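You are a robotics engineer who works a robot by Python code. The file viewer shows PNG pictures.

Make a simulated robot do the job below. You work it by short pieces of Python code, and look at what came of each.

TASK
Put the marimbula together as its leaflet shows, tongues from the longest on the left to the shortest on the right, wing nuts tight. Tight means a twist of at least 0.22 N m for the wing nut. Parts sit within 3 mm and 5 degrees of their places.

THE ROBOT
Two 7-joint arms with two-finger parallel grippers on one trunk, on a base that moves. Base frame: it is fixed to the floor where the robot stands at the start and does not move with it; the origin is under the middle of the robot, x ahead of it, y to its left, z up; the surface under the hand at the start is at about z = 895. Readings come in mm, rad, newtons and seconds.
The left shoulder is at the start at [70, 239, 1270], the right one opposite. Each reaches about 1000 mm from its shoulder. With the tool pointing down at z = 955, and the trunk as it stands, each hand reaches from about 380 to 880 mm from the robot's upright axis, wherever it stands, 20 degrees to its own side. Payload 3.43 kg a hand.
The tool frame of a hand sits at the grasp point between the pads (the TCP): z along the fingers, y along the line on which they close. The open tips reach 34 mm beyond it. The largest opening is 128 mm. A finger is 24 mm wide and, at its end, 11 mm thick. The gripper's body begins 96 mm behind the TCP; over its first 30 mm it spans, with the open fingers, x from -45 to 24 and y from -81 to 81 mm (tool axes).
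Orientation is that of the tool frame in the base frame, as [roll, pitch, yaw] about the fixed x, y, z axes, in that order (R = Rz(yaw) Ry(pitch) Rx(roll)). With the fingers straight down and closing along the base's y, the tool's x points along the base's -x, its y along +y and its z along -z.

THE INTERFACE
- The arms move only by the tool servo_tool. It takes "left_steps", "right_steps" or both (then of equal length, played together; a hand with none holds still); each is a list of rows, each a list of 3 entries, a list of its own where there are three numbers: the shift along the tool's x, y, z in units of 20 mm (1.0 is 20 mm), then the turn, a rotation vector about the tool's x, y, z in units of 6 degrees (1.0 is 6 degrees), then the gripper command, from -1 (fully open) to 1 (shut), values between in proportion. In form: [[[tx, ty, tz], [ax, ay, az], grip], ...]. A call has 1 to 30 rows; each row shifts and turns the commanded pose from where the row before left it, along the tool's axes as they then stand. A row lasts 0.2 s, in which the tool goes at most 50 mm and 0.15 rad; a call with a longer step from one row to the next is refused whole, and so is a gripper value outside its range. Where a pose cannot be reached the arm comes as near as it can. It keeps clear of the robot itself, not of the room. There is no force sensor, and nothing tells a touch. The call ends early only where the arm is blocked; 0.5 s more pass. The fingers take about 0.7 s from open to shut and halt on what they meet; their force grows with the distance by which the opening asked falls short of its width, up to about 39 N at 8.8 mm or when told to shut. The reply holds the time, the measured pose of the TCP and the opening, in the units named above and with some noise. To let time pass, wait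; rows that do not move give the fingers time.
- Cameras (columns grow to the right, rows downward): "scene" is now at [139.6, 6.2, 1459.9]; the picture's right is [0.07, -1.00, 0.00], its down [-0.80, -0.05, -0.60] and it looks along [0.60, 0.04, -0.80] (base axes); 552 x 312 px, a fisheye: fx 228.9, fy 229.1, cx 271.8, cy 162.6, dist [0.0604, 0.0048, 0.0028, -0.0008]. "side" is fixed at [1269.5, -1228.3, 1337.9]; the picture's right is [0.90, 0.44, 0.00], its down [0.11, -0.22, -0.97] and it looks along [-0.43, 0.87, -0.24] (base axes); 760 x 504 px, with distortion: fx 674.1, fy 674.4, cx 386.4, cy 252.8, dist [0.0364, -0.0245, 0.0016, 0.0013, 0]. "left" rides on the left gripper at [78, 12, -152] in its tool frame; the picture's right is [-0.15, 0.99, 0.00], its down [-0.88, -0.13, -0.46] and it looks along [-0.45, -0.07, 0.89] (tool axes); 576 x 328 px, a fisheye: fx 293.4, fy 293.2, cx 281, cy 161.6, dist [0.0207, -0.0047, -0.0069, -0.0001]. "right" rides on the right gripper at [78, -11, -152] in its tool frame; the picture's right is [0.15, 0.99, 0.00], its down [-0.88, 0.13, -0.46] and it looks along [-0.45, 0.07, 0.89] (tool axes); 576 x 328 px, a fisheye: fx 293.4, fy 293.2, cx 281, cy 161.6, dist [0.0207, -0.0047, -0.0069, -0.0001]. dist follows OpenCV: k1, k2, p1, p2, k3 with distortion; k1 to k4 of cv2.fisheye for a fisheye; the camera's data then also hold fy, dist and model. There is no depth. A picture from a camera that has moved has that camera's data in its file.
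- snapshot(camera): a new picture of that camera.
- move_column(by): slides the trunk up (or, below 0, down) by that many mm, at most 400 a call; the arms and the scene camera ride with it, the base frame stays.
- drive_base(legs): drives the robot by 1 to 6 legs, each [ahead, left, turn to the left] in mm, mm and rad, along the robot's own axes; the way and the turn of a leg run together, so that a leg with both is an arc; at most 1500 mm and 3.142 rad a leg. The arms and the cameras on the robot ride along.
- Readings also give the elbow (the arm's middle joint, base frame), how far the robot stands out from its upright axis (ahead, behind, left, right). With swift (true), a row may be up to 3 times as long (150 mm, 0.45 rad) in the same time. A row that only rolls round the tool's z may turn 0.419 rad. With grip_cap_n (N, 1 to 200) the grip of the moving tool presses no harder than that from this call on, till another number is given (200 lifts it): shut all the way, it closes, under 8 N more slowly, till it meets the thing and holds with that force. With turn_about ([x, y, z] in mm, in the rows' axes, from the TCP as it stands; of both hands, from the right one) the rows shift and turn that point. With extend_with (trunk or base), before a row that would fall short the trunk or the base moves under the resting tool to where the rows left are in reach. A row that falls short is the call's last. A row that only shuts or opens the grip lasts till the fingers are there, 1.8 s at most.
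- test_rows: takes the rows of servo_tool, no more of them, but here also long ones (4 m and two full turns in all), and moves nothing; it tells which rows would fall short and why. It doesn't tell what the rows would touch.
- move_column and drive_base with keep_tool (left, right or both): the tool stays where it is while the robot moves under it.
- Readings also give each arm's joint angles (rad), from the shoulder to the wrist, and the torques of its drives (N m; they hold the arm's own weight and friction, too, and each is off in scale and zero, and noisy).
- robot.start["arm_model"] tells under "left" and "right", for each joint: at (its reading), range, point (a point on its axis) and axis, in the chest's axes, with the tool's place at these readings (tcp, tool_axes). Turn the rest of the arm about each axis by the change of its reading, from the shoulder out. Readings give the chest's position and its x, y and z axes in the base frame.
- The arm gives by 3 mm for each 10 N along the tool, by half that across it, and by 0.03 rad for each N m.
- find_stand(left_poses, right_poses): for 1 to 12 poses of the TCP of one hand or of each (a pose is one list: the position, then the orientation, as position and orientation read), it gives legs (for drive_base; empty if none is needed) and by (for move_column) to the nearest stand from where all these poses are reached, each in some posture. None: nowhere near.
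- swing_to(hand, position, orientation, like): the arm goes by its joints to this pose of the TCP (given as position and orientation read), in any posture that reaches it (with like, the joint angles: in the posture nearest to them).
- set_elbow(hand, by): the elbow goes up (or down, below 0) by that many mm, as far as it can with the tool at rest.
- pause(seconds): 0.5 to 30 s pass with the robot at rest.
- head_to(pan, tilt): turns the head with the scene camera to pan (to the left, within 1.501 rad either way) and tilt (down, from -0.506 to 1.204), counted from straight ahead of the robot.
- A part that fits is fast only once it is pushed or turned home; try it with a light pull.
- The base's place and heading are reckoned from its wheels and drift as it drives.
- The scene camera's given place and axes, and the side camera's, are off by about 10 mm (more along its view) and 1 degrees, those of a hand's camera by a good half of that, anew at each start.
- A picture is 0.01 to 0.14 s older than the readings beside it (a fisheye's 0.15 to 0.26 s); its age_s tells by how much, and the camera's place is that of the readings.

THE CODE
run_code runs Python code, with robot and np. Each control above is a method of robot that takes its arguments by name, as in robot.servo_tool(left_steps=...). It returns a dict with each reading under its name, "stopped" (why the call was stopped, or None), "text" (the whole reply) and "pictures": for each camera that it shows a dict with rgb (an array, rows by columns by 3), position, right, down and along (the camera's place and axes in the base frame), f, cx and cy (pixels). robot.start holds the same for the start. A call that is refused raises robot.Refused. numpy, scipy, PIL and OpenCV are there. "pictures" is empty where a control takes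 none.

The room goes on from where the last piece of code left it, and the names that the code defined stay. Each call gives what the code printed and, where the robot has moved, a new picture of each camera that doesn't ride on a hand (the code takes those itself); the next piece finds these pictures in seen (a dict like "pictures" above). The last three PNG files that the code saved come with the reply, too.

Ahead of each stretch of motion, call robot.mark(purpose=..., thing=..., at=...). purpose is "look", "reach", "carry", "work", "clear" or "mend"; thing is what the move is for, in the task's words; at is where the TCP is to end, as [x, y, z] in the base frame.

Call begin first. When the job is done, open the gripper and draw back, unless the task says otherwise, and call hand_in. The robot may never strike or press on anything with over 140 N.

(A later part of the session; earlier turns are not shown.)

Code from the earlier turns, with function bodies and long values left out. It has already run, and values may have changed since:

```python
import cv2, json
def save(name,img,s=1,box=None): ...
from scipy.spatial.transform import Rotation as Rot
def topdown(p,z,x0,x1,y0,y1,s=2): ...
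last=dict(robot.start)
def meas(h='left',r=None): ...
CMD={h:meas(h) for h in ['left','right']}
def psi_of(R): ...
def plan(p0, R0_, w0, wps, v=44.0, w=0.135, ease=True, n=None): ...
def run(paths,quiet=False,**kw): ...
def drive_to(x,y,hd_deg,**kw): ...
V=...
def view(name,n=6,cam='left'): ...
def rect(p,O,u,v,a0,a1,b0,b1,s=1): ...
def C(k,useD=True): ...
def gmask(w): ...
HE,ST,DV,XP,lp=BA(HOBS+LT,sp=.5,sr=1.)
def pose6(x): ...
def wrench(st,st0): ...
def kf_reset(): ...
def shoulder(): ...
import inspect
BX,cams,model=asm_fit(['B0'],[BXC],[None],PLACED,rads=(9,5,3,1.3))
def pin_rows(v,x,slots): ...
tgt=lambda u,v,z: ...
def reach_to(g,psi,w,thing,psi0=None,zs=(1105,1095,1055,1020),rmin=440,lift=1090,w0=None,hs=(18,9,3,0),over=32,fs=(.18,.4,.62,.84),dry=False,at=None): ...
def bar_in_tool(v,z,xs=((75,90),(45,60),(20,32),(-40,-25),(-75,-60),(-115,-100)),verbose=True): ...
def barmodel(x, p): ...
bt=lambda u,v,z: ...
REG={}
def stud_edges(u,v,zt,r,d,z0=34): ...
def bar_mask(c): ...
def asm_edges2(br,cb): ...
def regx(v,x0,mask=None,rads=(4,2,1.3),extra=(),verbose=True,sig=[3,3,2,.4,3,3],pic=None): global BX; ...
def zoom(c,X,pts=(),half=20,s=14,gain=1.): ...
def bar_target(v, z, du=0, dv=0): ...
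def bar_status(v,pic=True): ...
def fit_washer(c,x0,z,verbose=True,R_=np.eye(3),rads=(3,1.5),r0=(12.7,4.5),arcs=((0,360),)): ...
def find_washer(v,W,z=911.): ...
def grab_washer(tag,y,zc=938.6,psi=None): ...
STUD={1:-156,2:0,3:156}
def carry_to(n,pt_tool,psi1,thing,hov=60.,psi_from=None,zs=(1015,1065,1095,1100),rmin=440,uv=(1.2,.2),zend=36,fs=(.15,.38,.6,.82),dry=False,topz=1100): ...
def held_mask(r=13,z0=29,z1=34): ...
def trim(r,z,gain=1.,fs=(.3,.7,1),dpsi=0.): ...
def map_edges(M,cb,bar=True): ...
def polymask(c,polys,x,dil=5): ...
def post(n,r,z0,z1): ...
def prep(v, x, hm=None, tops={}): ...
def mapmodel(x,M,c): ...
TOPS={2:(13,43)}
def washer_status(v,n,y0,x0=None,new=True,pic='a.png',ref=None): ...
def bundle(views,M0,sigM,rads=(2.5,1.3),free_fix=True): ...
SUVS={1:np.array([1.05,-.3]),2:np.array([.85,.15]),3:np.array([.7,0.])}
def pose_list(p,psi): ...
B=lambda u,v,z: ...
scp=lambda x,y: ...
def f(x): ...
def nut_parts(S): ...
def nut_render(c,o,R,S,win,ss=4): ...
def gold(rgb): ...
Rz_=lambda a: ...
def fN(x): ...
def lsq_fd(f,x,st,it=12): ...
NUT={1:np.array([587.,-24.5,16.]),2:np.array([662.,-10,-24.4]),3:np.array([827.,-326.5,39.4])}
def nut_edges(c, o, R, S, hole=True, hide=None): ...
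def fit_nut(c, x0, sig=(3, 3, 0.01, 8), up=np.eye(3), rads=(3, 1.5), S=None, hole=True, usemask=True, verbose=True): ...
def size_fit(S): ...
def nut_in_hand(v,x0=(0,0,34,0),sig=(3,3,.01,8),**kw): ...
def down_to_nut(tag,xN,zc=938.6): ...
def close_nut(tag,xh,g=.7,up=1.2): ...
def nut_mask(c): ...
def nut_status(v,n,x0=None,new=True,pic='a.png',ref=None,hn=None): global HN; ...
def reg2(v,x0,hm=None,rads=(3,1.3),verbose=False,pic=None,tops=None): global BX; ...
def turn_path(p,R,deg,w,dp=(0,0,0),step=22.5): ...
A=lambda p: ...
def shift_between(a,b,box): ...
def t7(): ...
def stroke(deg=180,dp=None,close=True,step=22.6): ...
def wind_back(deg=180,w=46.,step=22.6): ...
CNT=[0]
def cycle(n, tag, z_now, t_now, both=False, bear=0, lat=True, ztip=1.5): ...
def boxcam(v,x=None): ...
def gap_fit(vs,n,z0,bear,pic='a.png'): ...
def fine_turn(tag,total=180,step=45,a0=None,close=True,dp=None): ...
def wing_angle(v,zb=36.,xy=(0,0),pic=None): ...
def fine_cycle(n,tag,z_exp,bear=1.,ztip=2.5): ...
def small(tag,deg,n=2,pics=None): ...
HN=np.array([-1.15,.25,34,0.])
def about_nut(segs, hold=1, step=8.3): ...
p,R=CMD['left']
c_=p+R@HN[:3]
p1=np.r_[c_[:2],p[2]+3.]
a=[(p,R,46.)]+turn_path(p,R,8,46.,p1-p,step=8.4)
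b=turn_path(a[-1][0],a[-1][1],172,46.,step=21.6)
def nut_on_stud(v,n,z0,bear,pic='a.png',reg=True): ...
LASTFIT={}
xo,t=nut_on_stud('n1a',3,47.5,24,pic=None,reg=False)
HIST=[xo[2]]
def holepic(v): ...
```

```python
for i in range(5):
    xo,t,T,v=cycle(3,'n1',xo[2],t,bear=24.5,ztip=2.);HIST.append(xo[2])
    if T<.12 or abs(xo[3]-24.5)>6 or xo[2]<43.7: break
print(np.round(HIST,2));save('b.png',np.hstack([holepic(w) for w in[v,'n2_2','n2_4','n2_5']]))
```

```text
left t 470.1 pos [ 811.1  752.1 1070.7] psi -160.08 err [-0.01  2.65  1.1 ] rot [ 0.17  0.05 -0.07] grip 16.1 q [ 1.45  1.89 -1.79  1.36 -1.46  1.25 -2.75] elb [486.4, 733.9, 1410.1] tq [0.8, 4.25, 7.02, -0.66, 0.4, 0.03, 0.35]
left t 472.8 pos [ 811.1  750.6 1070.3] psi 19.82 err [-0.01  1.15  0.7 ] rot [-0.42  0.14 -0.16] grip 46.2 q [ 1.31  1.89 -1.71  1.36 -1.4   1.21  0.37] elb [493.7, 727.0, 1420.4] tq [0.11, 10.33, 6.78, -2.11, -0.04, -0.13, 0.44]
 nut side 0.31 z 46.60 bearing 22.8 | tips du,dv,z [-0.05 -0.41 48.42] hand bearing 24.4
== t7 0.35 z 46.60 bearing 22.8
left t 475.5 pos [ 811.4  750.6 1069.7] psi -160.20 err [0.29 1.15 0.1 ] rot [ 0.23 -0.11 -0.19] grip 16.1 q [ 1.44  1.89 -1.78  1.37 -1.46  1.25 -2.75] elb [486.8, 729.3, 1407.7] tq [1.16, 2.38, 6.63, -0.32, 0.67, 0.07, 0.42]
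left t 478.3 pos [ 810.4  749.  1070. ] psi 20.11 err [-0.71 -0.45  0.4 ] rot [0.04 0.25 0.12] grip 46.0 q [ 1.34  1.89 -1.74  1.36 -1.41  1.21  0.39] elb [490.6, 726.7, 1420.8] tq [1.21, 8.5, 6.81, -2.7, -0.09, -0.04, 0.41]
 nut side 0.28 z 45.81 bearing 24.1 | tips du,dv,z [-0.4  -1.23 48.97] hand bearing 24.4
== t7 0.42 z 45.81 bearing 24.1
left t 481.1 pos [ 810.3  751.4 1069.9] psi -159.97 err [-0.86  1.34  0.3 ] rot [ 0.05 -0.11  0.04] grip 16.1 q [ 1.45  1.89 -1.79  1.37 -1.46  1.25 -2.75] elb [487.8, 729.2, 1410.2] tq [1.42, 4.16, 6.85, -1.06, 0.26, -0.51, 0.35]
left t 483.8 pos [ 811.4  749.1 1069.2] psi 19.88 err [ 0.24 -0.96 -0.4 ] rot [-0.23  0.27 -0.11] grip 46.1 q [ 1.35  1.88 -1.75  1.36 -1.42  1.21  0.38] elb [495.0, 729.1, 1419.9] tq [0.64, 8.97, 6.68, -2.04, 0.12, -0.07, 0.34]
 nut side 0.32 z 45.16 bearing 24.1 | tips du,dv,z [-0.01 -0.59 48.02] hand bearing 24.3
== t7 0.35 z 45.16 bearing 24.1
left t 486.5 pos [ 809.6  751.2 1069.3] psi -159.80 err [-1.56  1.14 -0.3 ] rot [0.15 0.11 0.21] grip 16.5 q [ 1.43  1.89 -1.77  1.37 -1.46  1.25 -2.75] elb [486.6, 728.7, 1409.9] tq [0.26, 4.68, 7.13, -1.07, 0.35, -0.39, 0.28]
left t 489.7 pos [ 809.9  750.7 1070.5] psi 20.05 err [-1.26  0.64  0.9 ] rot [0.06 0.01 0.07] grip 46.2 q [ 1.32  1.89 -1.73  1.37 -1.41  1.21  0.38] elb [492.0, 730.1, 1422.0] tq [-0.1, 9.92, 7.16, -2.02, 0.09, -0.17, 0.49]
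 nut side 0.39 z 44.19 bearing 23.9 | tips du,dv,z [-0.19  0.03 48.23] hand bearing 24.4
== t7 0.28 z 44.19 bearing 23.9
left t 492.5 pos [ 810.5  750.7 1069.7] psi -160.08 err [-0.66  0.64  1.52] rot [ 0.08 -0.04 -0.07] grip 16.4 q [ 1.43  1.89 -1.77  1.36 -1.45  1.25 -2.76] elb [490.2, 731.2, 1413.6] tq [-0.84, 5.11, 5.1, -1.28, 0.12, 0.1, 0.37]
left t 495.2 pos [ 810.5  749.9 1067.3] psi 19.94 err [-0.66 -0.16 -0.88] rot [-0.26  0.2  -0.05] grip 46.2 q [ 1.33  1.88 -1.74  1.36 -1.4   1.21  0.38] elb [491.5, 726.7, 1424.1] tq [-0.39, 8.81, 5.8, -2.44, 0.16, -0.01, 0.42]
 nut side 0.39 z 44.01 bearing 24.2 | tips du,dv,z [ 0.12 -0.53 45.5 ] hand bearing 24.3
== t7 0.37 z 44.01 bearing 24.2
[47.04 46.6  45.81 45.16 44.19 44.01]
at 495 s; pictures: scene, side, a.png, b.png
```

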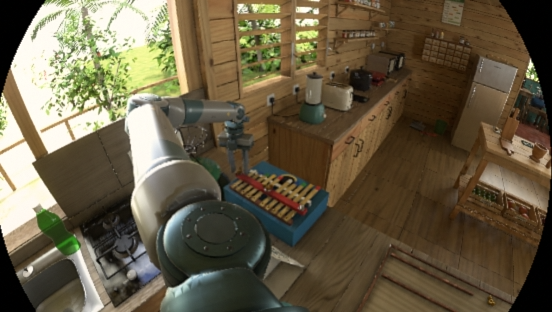

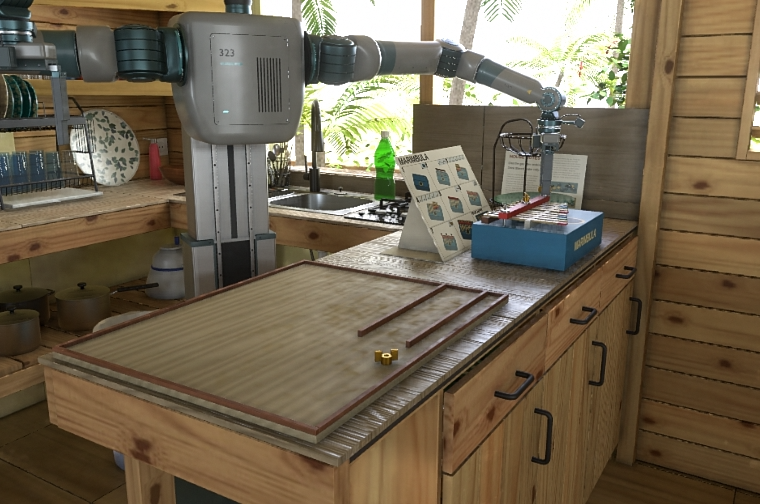

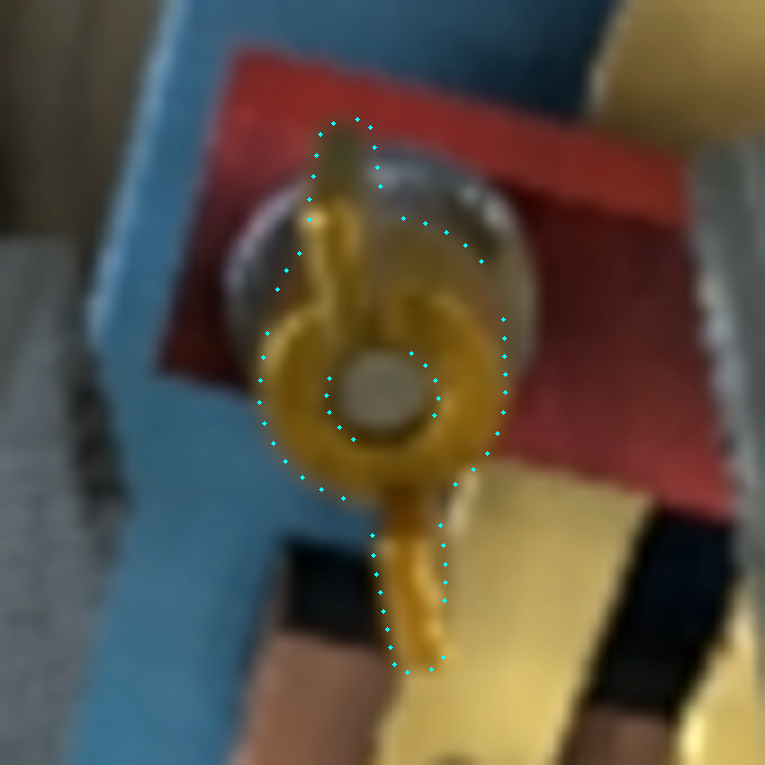

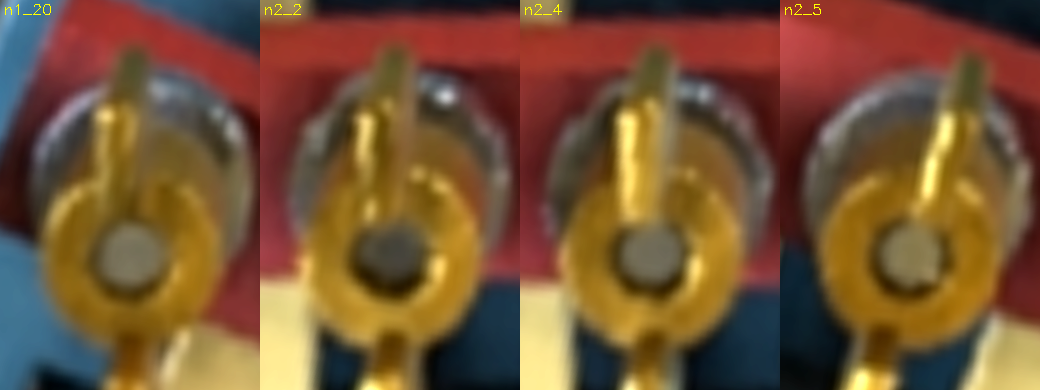

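```python
def lag(): return (psi_of(meas()[1])-psi_of(CMD['left'][1])+180)%360-180
def fine_turn(tag,total=180,step=60,dp=None,close=True):
    pics=[];done=0;res=True
    while done<total-1:
        stroke(step,dp if done==0 else None,close=close and done==0,step=20.1);done+=step;CNT[0]+=1;v='%s_f%d'%(tag,CNT[0]);view(v,n=4);T=t7();a=wing_angle(v,pic=pics);print('== turned',done,'t7',T,'lag %.2f'%lag(),'wing',a,'grip',last['left_grip_width'])
        if T<.19 or a>3 or lag()>.45: res=False;break
    save('b.png',np.hstack(pics));return res,done
def fine_cycle(n,tag,bear,ztip=2.):
    wind_back(180);CNT[0]+=1;v='%s_%d'%(tag,CNT[0]);view(v,n=8);x,t=nut_on_stud(v,n,HIST[-1]-.6,bear);HIST.append(x[2]);o,Rb=pose6(BX)
    d=np.array([-t[0],-t[1],x[2]+ztip-t[2]]);d[:2]=np.where(np.abs(d[:2])>1.,d[:2]*.5,0);d[2]=d[2]*.7 if abs(d[2])>1.2 else 0
    return fine_turn(tag,180,dp=Rb@d)
ok,done=fine_turn('n1')
if ok: ok,done=fine_cycle(3,'n1',24.5)
print(ok,done,np.round(HIST,2))
```

```text
left t 496.9 pos [ 811.   751.3 1066.9] psi -39.94 err [-0.16  1.24 -1.28] rot [0.04 0.   0.08] grip 16.2 q [ 1.36  1.89 -1.76  1.36 -1.42  1.21 -0.66] elb [491.8, 730.7, 1420.1] tq [0.36, 6.23, 8.2, -2.44, 0.13, -0.55, 0.41]
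== turned 60 t7 0.41 lag 0.08 wing -4.0 grip 16.2
left t 498.3 pos [ 811.   751.3 1066.7] psi -99.98 err [-0.16  1.24 -1.48] rot [-0.1  -0.1   0.03] grip 16.2 q [ 1.43  1.89 -1.79  1.36 -1.45  1.23 -1.71] elb [488.9, 725.6, 1417.0] tq [1.63, 5.05, 8.75, -1.7, 0.15, -0.64, 0.29]
== turned 120 t7 0.29 lag 0.03 wing 0.0 grip 16.2
left t 499.6 pos [ 811.   751.4 1066.5] psi -160.03 err [-0.16  1.34 -1.68] rot [ 0.15 -0.08 -0.01] grip 16.2 q [ 1.44  1.89 -1.79  1.36 -1.46  1.24 -2.75] elb [488.4, 732.9, 1405.7] tq [0.3, 3.74, 9.05, -2.07, 0.12, -0.39, 0.45]
== turned 180 t7 0.45 lag -0.01 wing -1.0 grip 16.2
left t 502.3 pos [ 810.6  750.6 1068.7] psi 20.17 err [-0.56  0.54  0.52] rot [-0.02  0.23  0.18] grip 46.0 q [ 1.35  1.88 -1.75  1.36 -1.41  1.21  0.38] elb [495.4, 726.6, 1421.8] tq [1.1, 8.06, 6.56, -2.47, 0.0, 0.04, 0.47]
 nut side 0.19 z 43.48 bearing 23.7 | tips du,dv,z [ 0.36 -0.31 46.42] hand bearing 24.5
left t 504.2 pos [ 810.2  750.6 1068.7] psi -40.28 err [-0.96  0.54  0.52] rot [ 0.12  0.01 -0.27] grip 16.2 q [ 1.37  1.89 -1.76  1.36 -1.43  1.21 -0.67] elb [491.7, 727.3, 1416.8] tq [-0.26, 5.79, 6.95, -0.85, 0.53, 0.24, 0.3]
== turned 60 t7 0.3 lag -0.27 wing -4.0 grip 16.2
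left t 505.5 pos [ 810.3  750.5 1068.1] psi -100.10 err [-0.86  0.44 -0.08] rot [ 0.13 -0.14 -0.08] grip 16.2 q [ 1.42  1.89 -1.78  1.37 -1.45  1.23 -1.71] elb [486.9, 730.7, 1410.9] tq [0.74, 5.07, 7.18, -1.75, 0.24, -0.13, 0.25]
== turned 120 t7 0.25 lag -0.08 wing 1.0 grip 16.2
left t 506.7 pos [ 810.   750.8 1067.9] psi -159.74 err [-1.16  0.74 -0.28] rot [-0.02 -0.14  0.27] grip 16.2 q [ 1.43  1.89 -1.78  1.37 -1.45  1.24 -2.75] elb [488.4, 730.7, 1407.7] tq [0.1, 2.86, 7.67, -1.38, 0.2, -0.35, 0.29]
== turned 180 t7 0.29 lag 0.27 wing -2.0 grip 16.2
True 180 [47.04 46.6  45.81 45.16 44.19 44.01 43.48]
at 507 s; pictures: scene, side, a.png, b.png
```

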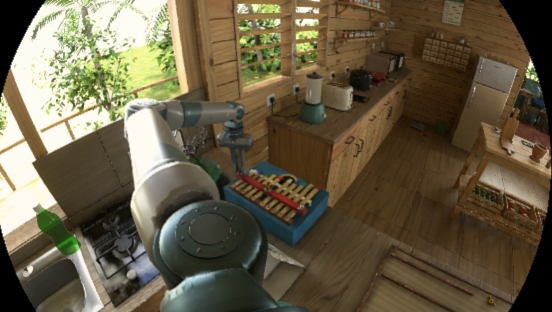

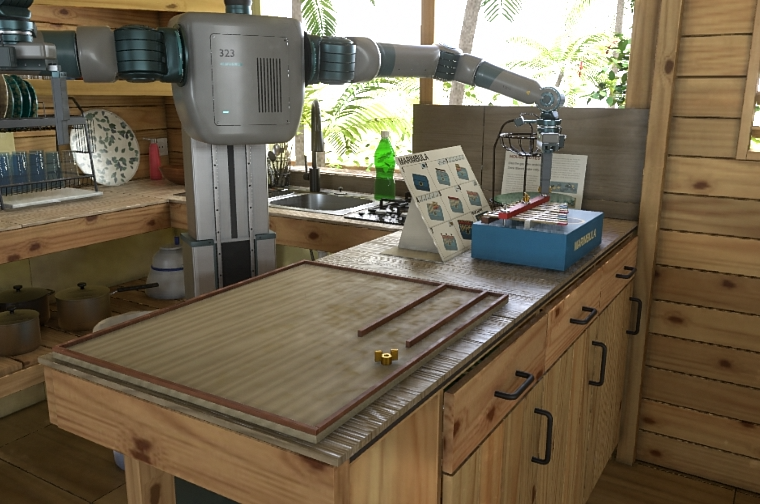

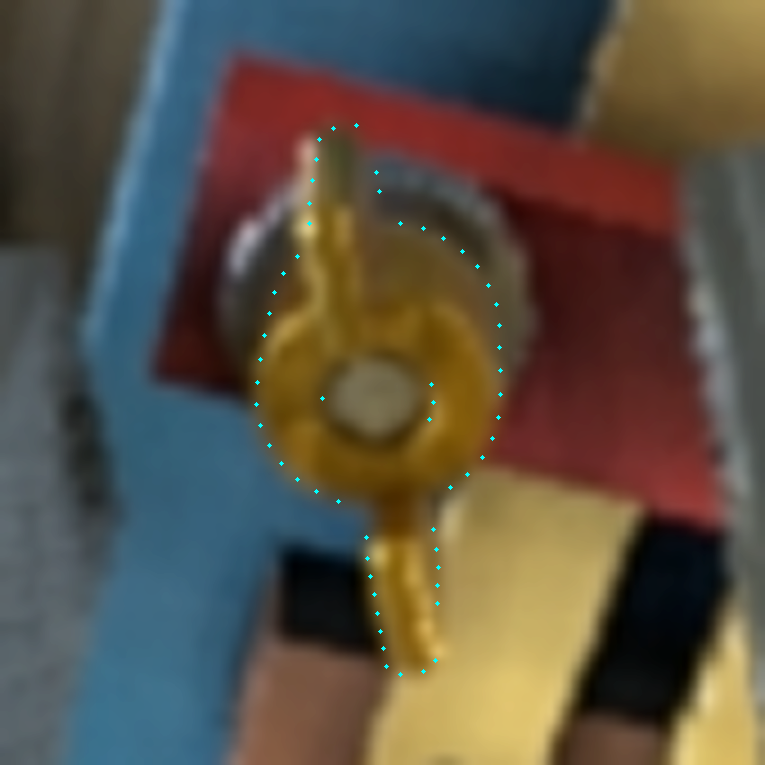

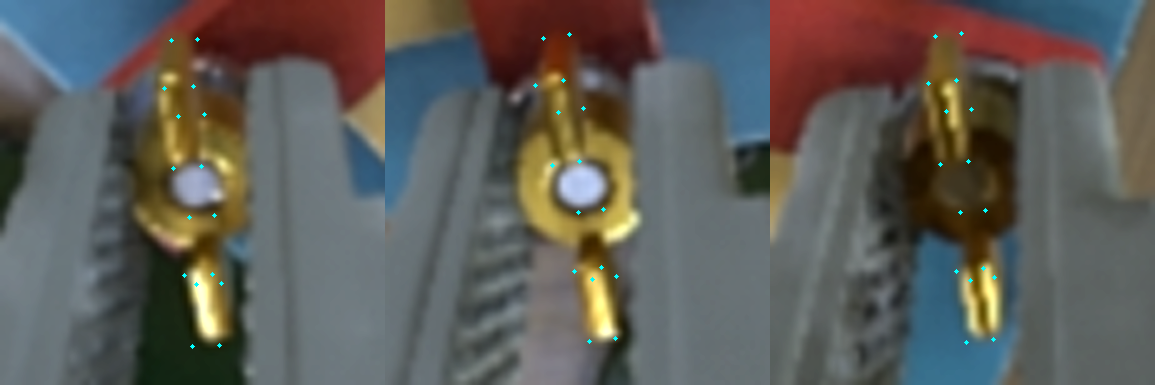

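```python
def fine_cycle(n,tag,bear,ztip=2.,step=60):
    wind_back(180);CNT[0]+=1;v='%s_%d'%(tag,CNT[0]);view(v,n=8);x,t=nut_on_stud(v,n,HIST[-1]-.6,bear);HIST.append(x[2]);o,Rb=pose6(BX)
    d=np.array([-t[0],-t[1],x[2]+ztip-t[2]]);d[:2]=np.where(np.abs(d[:2])>1.,d[:2]*.5,0);d[2]=d[2]*.7 if abs(d[2])>1.2 else 0
    return fine_turn(tag,180,step,dp=Rb@d)
ok,done=fine_cycle(3,'n1',24.5,step=45);print(ok,done,np.round(HIST,2))
```

```text
left t 509.5 pos [ 811.2  752.  1069.5] psi 20.00 err [0.04 1.94 1.32] rot [-0.13  0.    0.01] grip 46.4 q [ 1.31  1.89 -1.72  1.36 -1.4   1.2   0.38] elb [492.5, 728.5, 1422.9] tq [-0.25, 8.81, 7.43, -1.66, 0.09, -0.03, 0.43]
 nut side 0.38 z 42.39 bearing 23.5 | tips du,dv,z [-0.07  0.85 47.54] hand bearing 24.9
left t 511.4 pos [ 811.3  751.5 1067.5] psi -24.64 err [0.15 1.44 1.53] rot [ 0.13 -0.03  0.38] grip 16.2 q [ 1.36  1.89 -1.75  1.37 -1.42  1.21 -0.39] elb [491.4, 730.5, 1422.1] tq [-0.81, 5.41, 4.99, -0.46, 0.62, 0.85, 0.27]
== turned 45 t7 0.27 lag 0.38 wing -3.0 grip 16.2
left t 512.6 pos [ 810.9  750.1 1067.2] psi -69.67 err [-0.25  0.04  1.23] rot [0.05 0.11 0.34] grip 16.4 q [ 1.38  1.89 -1.76  1.36 -1.43  1.23 -1.18] elb [491.3, 729.2, 1412.7] tq [-0.75, 6.87, 6.57, -1.46, 0.05, -0.27, 0.06]
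== turned 90 t7 0.06 lag 0.34 wing 2.0 grip 16.4
False 90 [47.04 46.6  45.81 45.16 44.19 44.01 43.48 42.39]
at 513 s; pictures: scene, side, a.png, b.png
```

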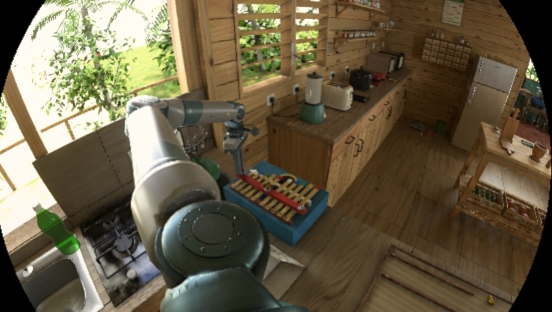

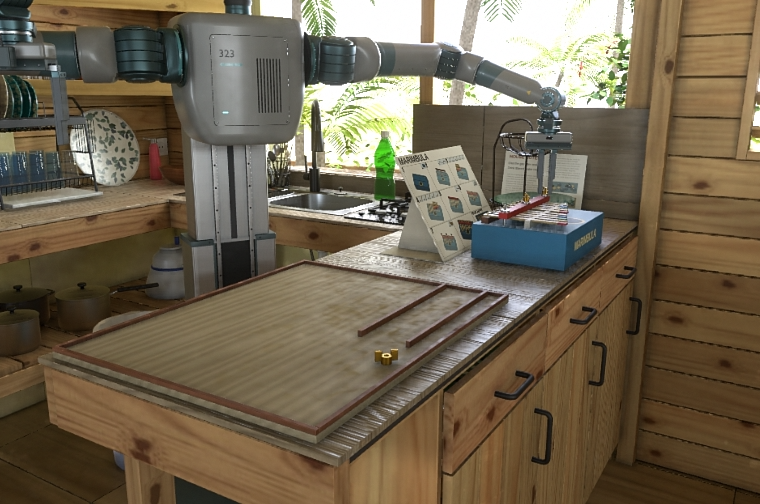

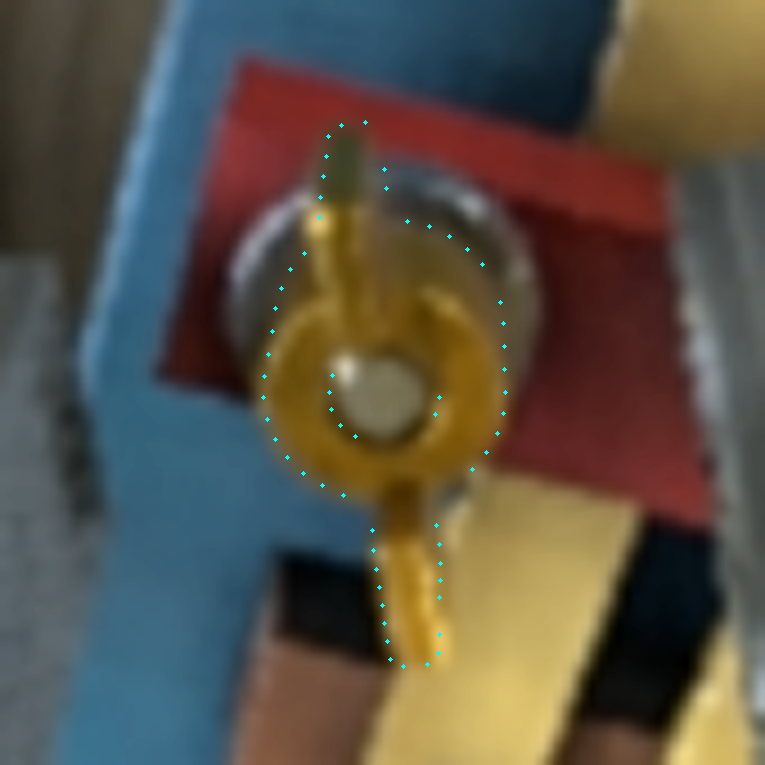

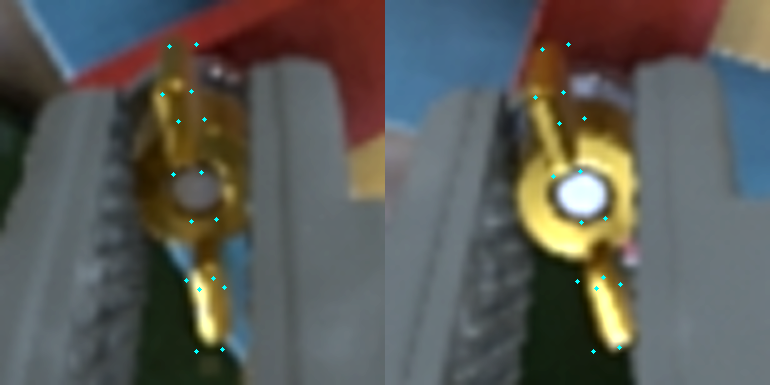

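```python
def tighten(tag,first,steps=(8,6,5,5),goal=-.08):
    for d in (first,)+tuple(steps):
        stroke(d,None,close=False,step=10 if d>12 else 4.1);T=t7();L=lag();print('== +%d'%d,'psi %.1f'%psi_of(CMD['left'][1]),'t7',T,'lag %.2f'%L,'grip',last['left_grip_width'])
        if T<goal and L>.65 or L>1.2: break
    view(tag+'T',n=6);c=C(tag+'T');save('a.png',zoom(c,c['tcp']+c['Rt']@[0,0,22],half=38,s=9,gain=1.3))
tighten('n1',29,steps=(7,6))
```

```text
left t 513.8 pos [ 809.7  750.8 1066.7] psi -98.49 err [-1.45  0.74  0.73] rot [-0.01  0.07  0.52] grip 16.7 q [ 1.42  1.89 -1.78  1.36 -1.44  1.23 -1.68] elb [490.3, 727.7, 1410.5] tq [-0.3, 5.66, 5.45, -1.71, -0.17, 0.5, -0.23]
== +29 psi -99.0 t7 -0.23 lag 0.52 grip 16.7
left t 514.6 pos [ 809.6  750.8 1066.7] psi -105.14 err [-1.55  0.74  0.73] rot [0.09 0.16 0.88] grip 16.7 q [ 1.41  1.89 -1.78  1.36 -1.44  1.23 -1.8 ] elb [490.8, 729.0, 1412.6] tq [-1.32, 5.36, 5.53, -2.26, -0.18, 0.6, -0.13]
== +7 psi -106.0 t7 -0.13 lag 0.88 grip 16.7
at 515 s; pictures: scene, side, a.png
```

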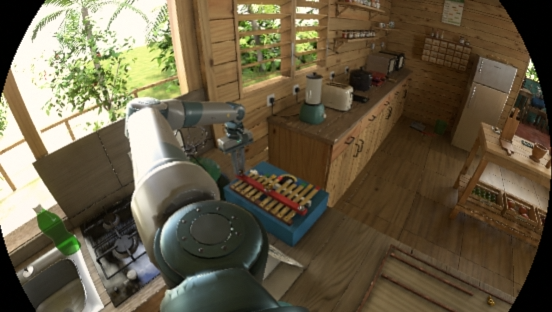

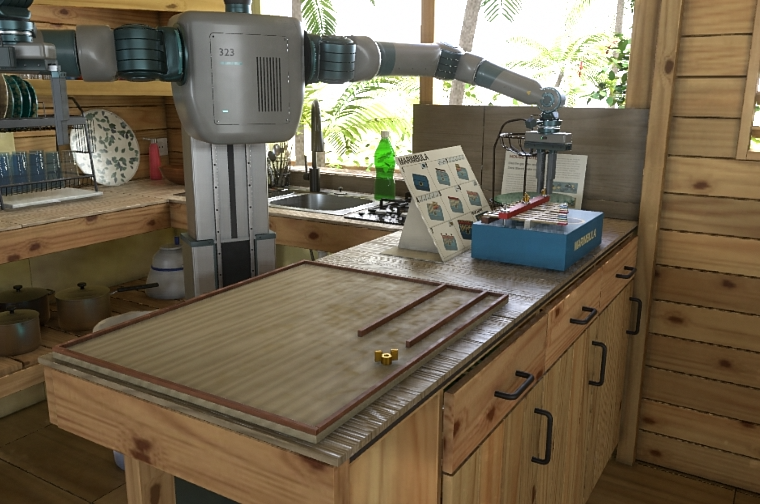

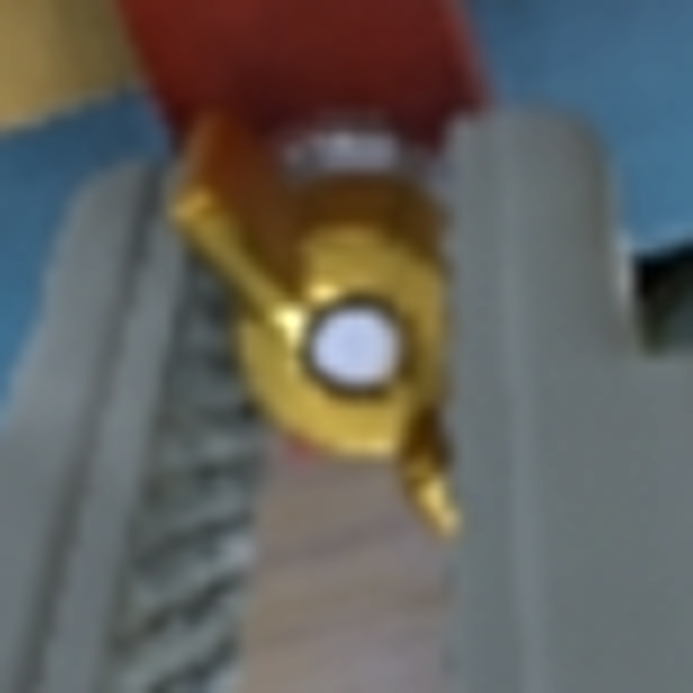

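```python
p,R=CMD['left'];robot.mark(purpose='clear',thing='wing nut',at=[float(a) for a in p+[0,0,42]])
R1=R@Rot.from_euler('z',-1,degrees=True).as_matrix();q=p.copy();q[2]=1108
run({'left':[(p,R1,46.)]+plan(p,R1,46.,[(q,R1,46.)],v=22)});TOPS[3]=(20,65);view('n1end');save('a.png',V['n1end']['rgb'],2)
N=NUT[3];robot.mark(purpose='reach',thing='wing nut',at=[float(N[0]),float(N[1]),940.])
r=drive_to(170,28,-34.25)
STAND=6;ST[6]=np.zeros(3);kf_reset()
view('C0');reg2('C0',[797.3,594.5,987.5,-4.9],rads=(9,5,3,1.5),verbose=True,pic='b.png');print(shoulder())
im=topdown(C('t2'),910,740,900,-400,-240,5)
for sg in(-1,1):
    P_=np.array([[a,sg*b,0] for a,b in((-12,19),(12,19),(12,30),(-12,30))])@Rz_(N[2]).T+[N[0],N[1],0];cv2.polylines(im,[np.round(np.c_[(-240-P_[:,1])*5,(900-P_[:,0])*5]).astype(np.int32)],True,(0,255,255),1)
save('c.png',im)
```

```text
left t 516.3 pos [ 810.   748.9 1108.9] psi -104.74 err [-1.15 -1.16  0.9 ] rot [-0.06  0.08  0.28] grip 45.8 q [ 1.44  1.92 -1.68  1.39 -1.48  1.35 -1.78] elb [478.8, 734.8, 1417.6] tq [0.06, 5.37, 7.33, -1.24, 0.04, 0.04, 0.52]
time_s: 518.5
left_position: [822.7, 613.0, 1108.0]
left_orientation: [3.14, -0.001, -1.828]
left_grip_width: 45.8
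left_joint angles: [1.435, 1.916, -1.677, 1.388, -1.48, 1.353, -1.784]
left_joint torques: [0.04, 5.39, 7.39, -1.15, 0.14, -0.07, 0.24]
left_elbow: [492.7, 593.1, 1419.4]
right_position: [137.3, -541.5, 1262.6]
right_orientation: [-3.14, -0.002, 2.017]
right_grip_width: 128.1
right_joint angles: [1.705, 1.77, -1.344, 2.409, -1.314, 1.829, -1.937]
right_joint torques: [5.6, -2.35, 7.07, -5.08, 0.02, -0.38, -0.25]
right_elbow: [-189.3, -538.1, 1406.2]
trunk travel left (down, up): [-885.0, 55.0]
robot x, y, heading: [166.4, 24.6, -0.591]
stands out: [345.0, 299.0, 906.0, 739.0]
chest position: [168.9, 27.8, 1404.2]
chest axes: [[0.8319, -0.5549, -0.0004], [0.5549, 0.8319, -0.0012], [0.001, 0.0008, 1.0]]
head pan, tilt: [1.199, 0.62]
fit [795.95 598.22 986.75  -4.7   -3.19  -3.38] 
 sd [0.03 0.04 0.1  0.02 0.75 0.74] med [(389, 0.22)]
fit [795.94 598.23 986.71  -4.69  -2.65  -3.67] 
 sd [0.03 0.04 0.1  0.02 0.8  0.73] med [(387, 0.21)]
[ 355.15  190.61 1403.89]
at 518 s; pictures: scene, side, a.png, b.png, c.png
```

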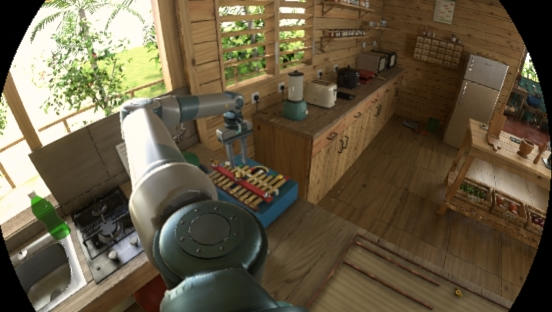

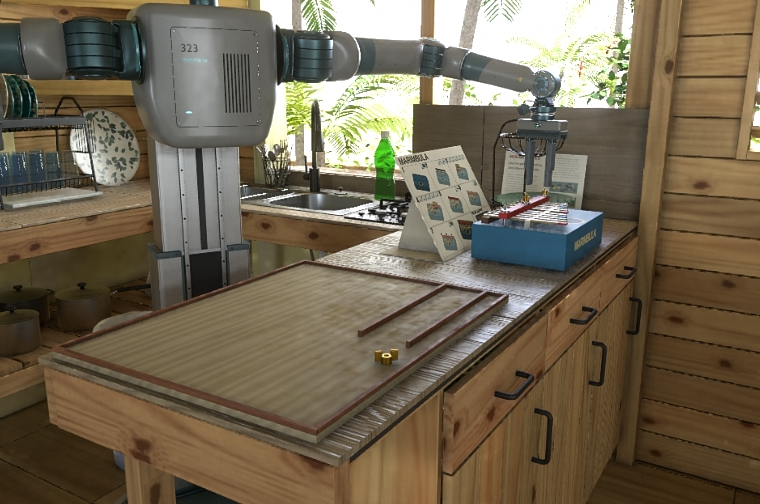

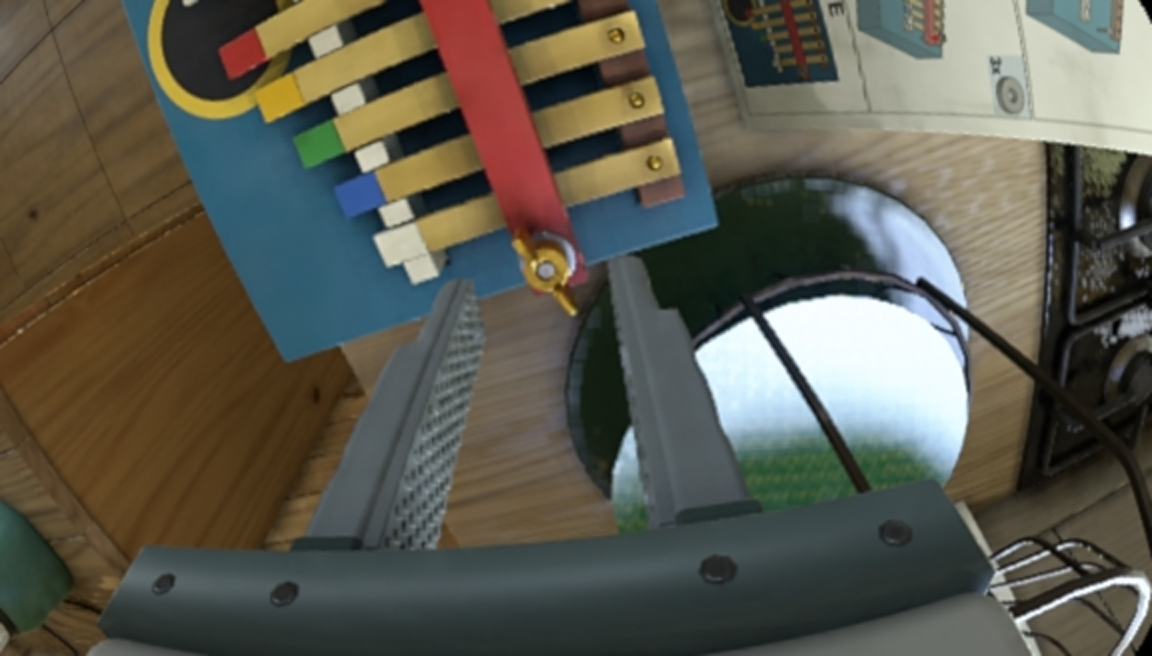

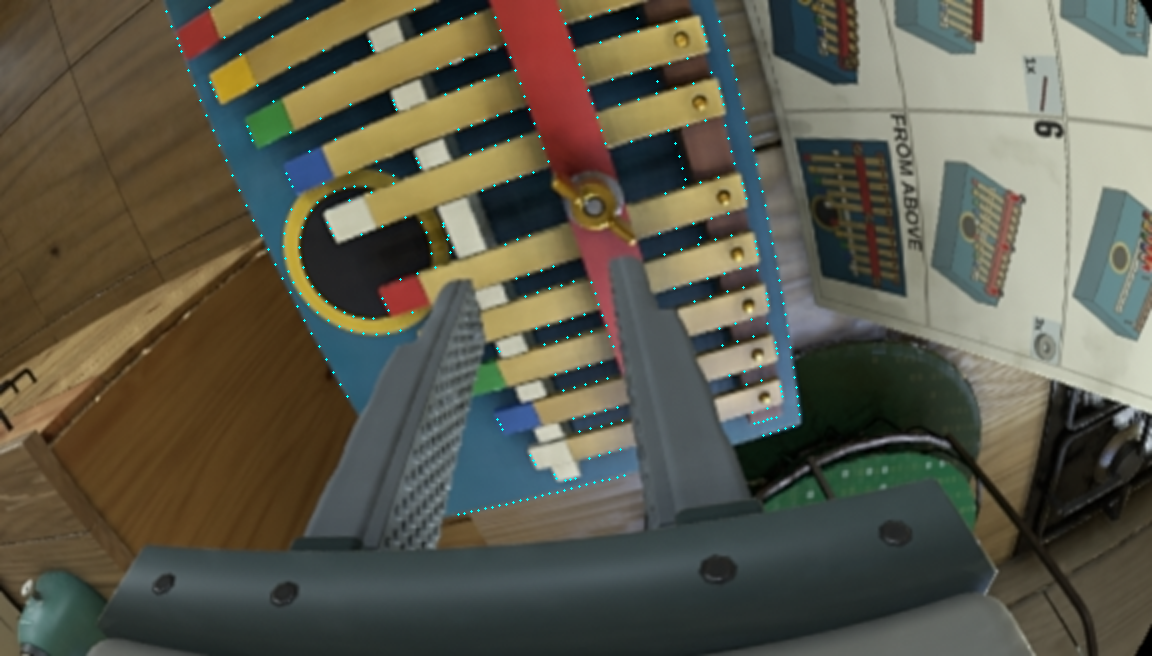

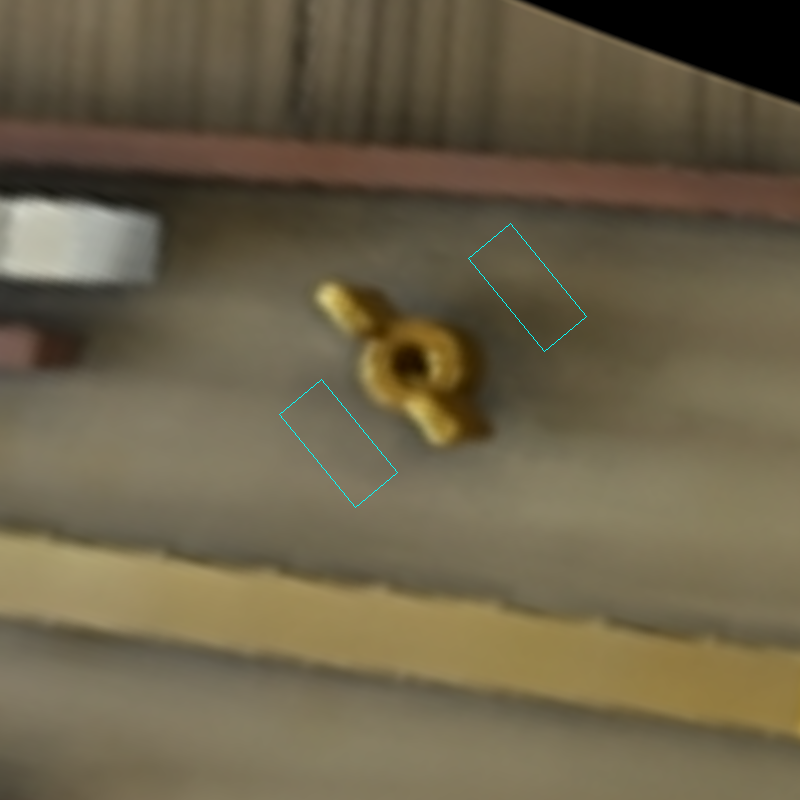

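```python
src=inspect.getsource(down_to_nut).replace('((.15,36),(.45,32),(.75,28),(.93,28),(1,28))','((.15,34),(.45,27),(.75,27),(.93,27),(1,27))');exec(src)
BXC=[796.3,596.5,987.0,-4.85,0,0]
if reach_to([N[0]-1,N[1],961],N[2],34,'wing nut',zs=(1104,1085,1050,1018),at=[N[0],N[1],940],hs=(18,9,3,0,0)):
    view('n30',n=8);c=C('n30');c['mask']=gmask(34);xN,X=fit_nut(c,[N[0]-1,N[1],906.7,N[2]],rads=(6,3,1.5));save('b.png',zoom(c,xN[:3]+[0,0,12],[(X,(0,255,255))],half=70,s=6))
```

```text
25 every row is in reach
left t 525.2 pos [ 824.5 -327.9  962.3] psi 39.19 err [-1.5 -1.4  1.3] rot [ 0.19  0.01 -0.21] grip 34.9 q [ 1.28  0.15 -1.58  0.89 -1.76  1.35  2.03] elb [717.9, -14.1, 1282.1] tq [29.78, -0.4, 4.81, 0.34, 0.08, -0.08, 0.27]
nut [ 823.91 -327.3   906.7    38.97] n 64 med 0.33
at 525 s; pictures: scene, side, b.png
```

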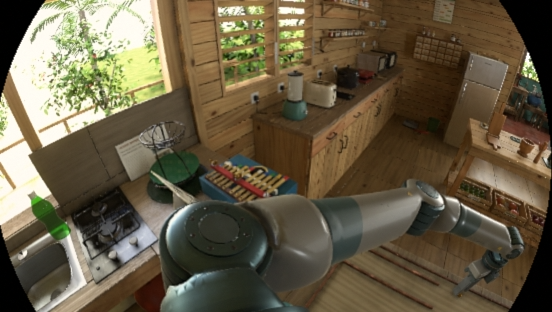

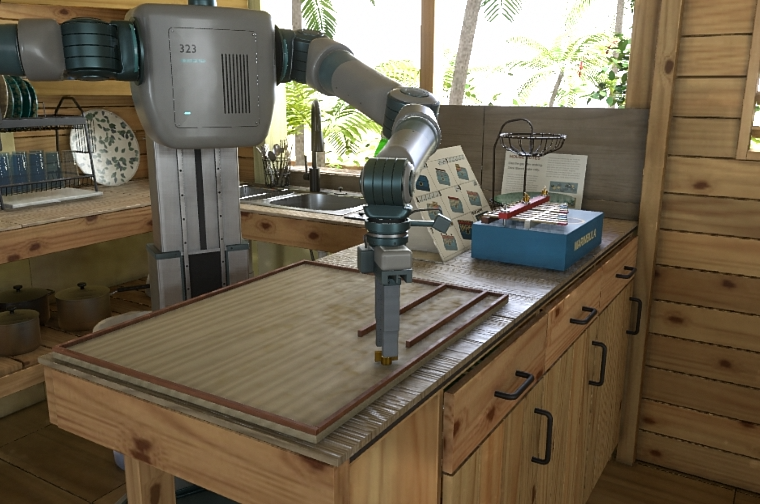

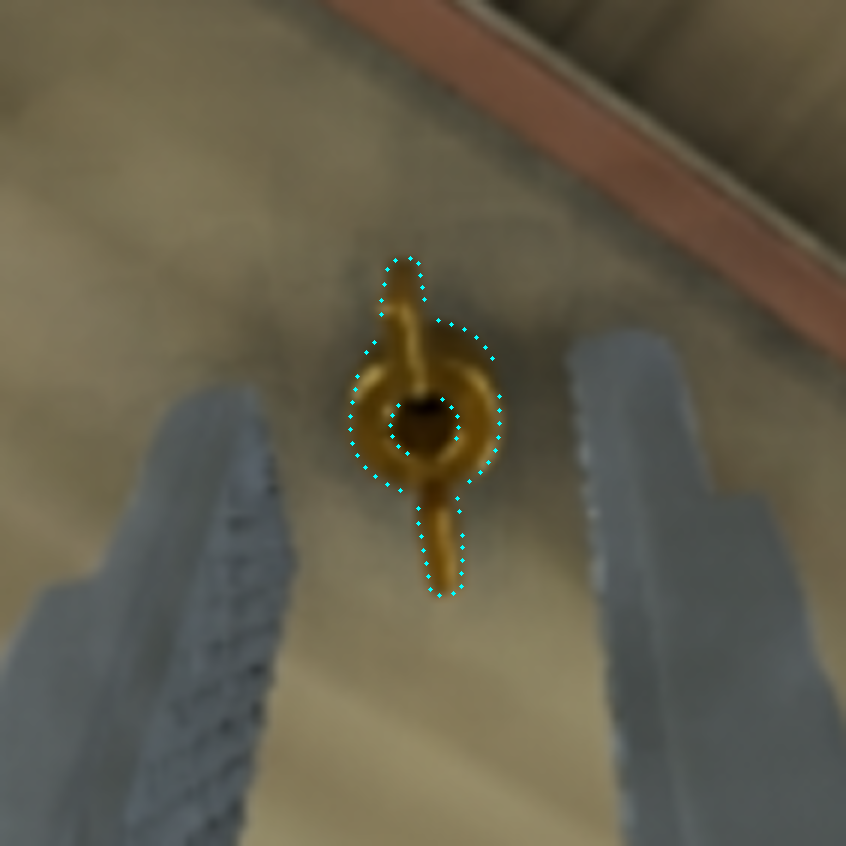

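```python
xh,z2=down_to_nut('n3',xN);HN=close_nut('n3',xh);save('b.png',z2)
```

```text
[ -0.59   0.6  -22.73]
left t 526.4 pos [ 823.6 -327.   941.2] psi 39.19 err [-0.2  -0.54  2.6 ] rot [0.23 0.04 0.12] grip 26.7 q [ 1.25  0.13 -1.59  0.84 -1.77  1.32  2.  ] elb [711.4, -16.2, 1272.4] tq [27.65, -0.12, 4.0, -0.23, -0.02, -0.29, 0.41]
[ 0.96 -0.85 -4.04  0.03  0.04  0.14]
nut [ 1.67  0.54 34.   -1.28] n 65 med 0.28
left t 527.3 pos [ 823.9 -327.   941.1] psi 38.85 err [-0.81 -1.28  1.3 ] rot [ 0.02  0.02 -0.23] grip 16.5 q [ 1.25  0.14 -1.59  0.84 -1.77  1.32  2.  ] elb [711.9, -21.2, 1269.2] tq [27.55, 0.29, 3.5, -0.2, -0.07, 0.17, 0.51]
nut [ 1.07 -0.5  34.   -2.14] n 32 med 0.35
[-0.16  0.79 -3.42  0.11 -0.19  0.23]
at 527 s; pictures: scene, side, a.png, b.png
```

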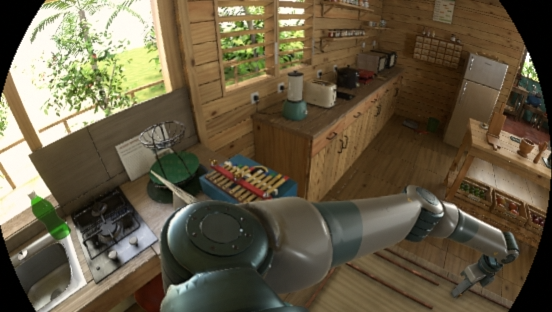

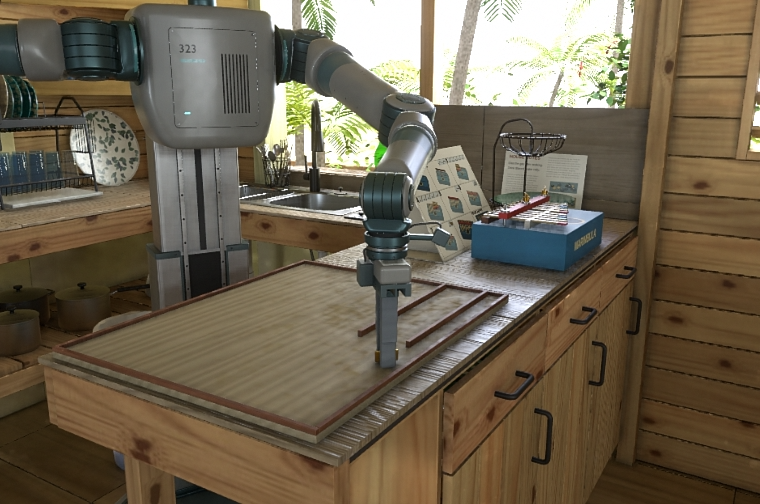

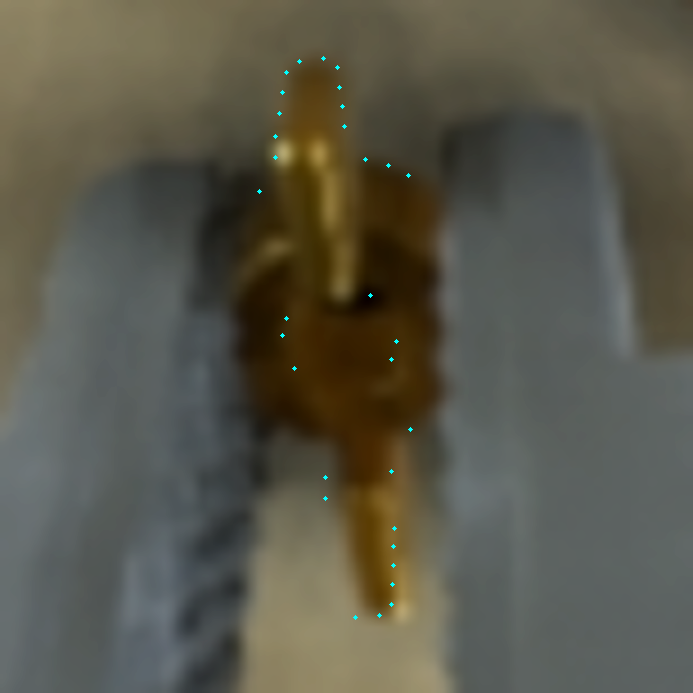

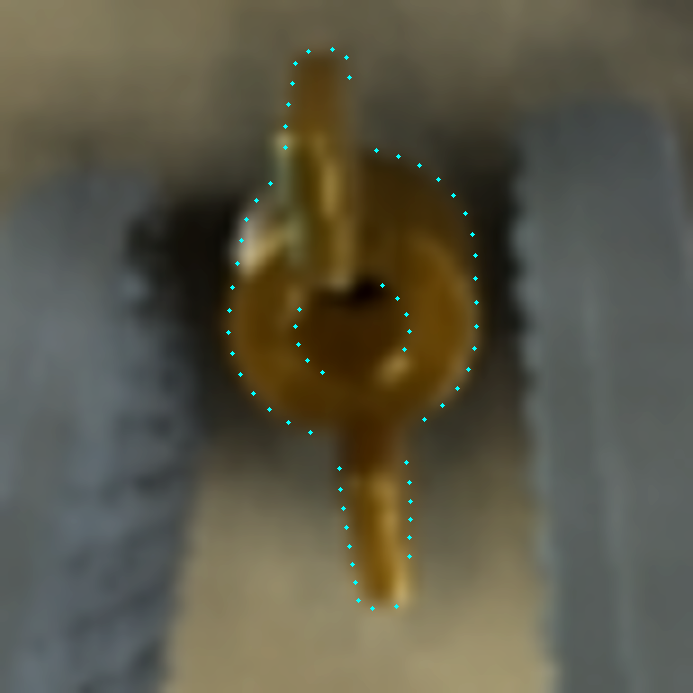

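```python
import inspect
HN=np.array([1.1,.2,34,0.])
print(last['left_joint angles'] if 'left_joint angles' in last else last.keys())
print(carry_to(1,HN[:3],50,'wing nut',hov=62,zs=(1010,1065,1100,1105),rmin=440,zend=42,uv=(1,-.6),topz=1104,dry=True))
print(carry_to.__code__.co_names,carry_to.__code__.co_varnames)
```

```text
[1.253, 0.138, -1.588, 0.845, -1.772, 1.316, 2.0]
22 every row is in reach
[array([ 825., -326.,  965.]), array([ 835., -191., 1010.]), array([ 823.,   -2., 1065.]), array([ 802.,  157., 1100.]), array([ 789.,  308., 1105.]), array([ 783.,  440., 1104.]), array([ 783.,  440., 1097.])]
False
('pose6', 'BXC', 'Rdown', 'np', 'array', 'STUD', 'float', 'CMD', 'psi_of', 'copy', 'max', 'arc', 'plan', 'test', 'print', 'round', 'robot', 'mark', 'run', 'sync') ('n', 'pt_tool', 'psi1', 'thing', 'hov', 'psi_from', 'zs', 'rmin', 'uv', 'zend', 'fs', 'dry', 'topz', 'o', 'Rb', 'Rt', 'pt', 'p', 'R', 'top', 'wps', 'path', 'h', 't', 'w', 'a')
at 527 s; pictures: scene, side
```

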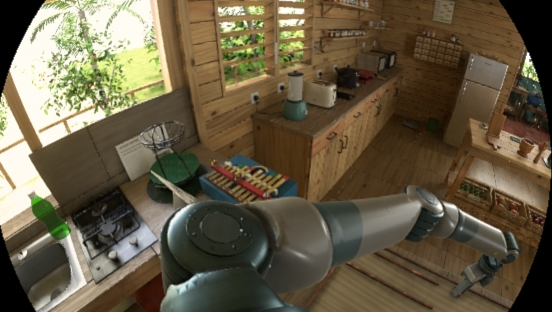

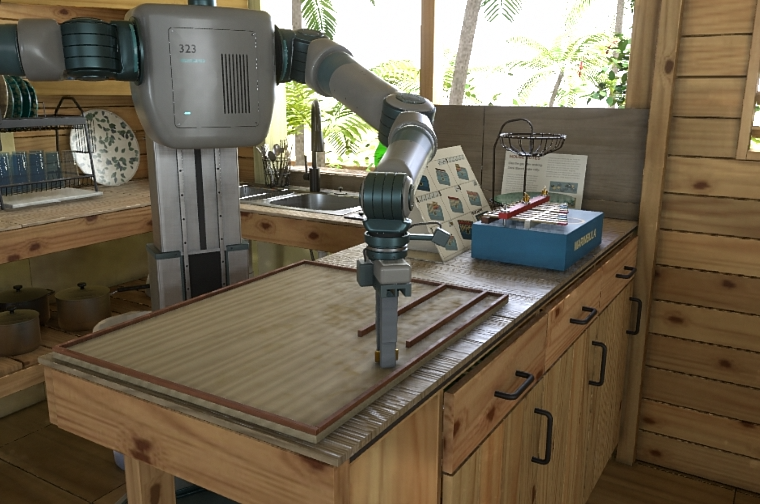

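```python
carry_to(1,HN[:3],48,'wing nut',hov=62,zs=(1010,1065,1100,1105),rmin=440,zend=42,uv=(1,-.6),topz=1104)
r,x=nut_status('n33',1,x0=BXC)
print(last['left_joint angles'],last['left_grip_width'])
```

```text
22 every row is in reach
left t 533.4 pos [ 783.1  437.7 1084.2] psi 47.78 err [-0.07 -1.99  1.2 ] rot [ 0.07 -0.18 -0.22] grip 16.5 q [ 1.32  1.91 -1.64  1.92 -1.6   1.25  1.44] elb [498.8, 591.0, 1427.5] tq [1.49, 8.93, 7.06, -0.47, -0.04, -0.22, 0.32]
nut [ 1.35  0.1  34.    0.12] n 40 med 0.42
 box [795.96 594.07 987.71  -4.92  -7.49   0.38] 
 nut bottom du,dv,z [ 0.45 -0.26 61.32] t7 0.32 
[1.316, 1.906, -1.641, 1.918, -1.602, 1.248, 1.438] 16.5
at 533 s; pictures: scene, side, c.png, a.png
```

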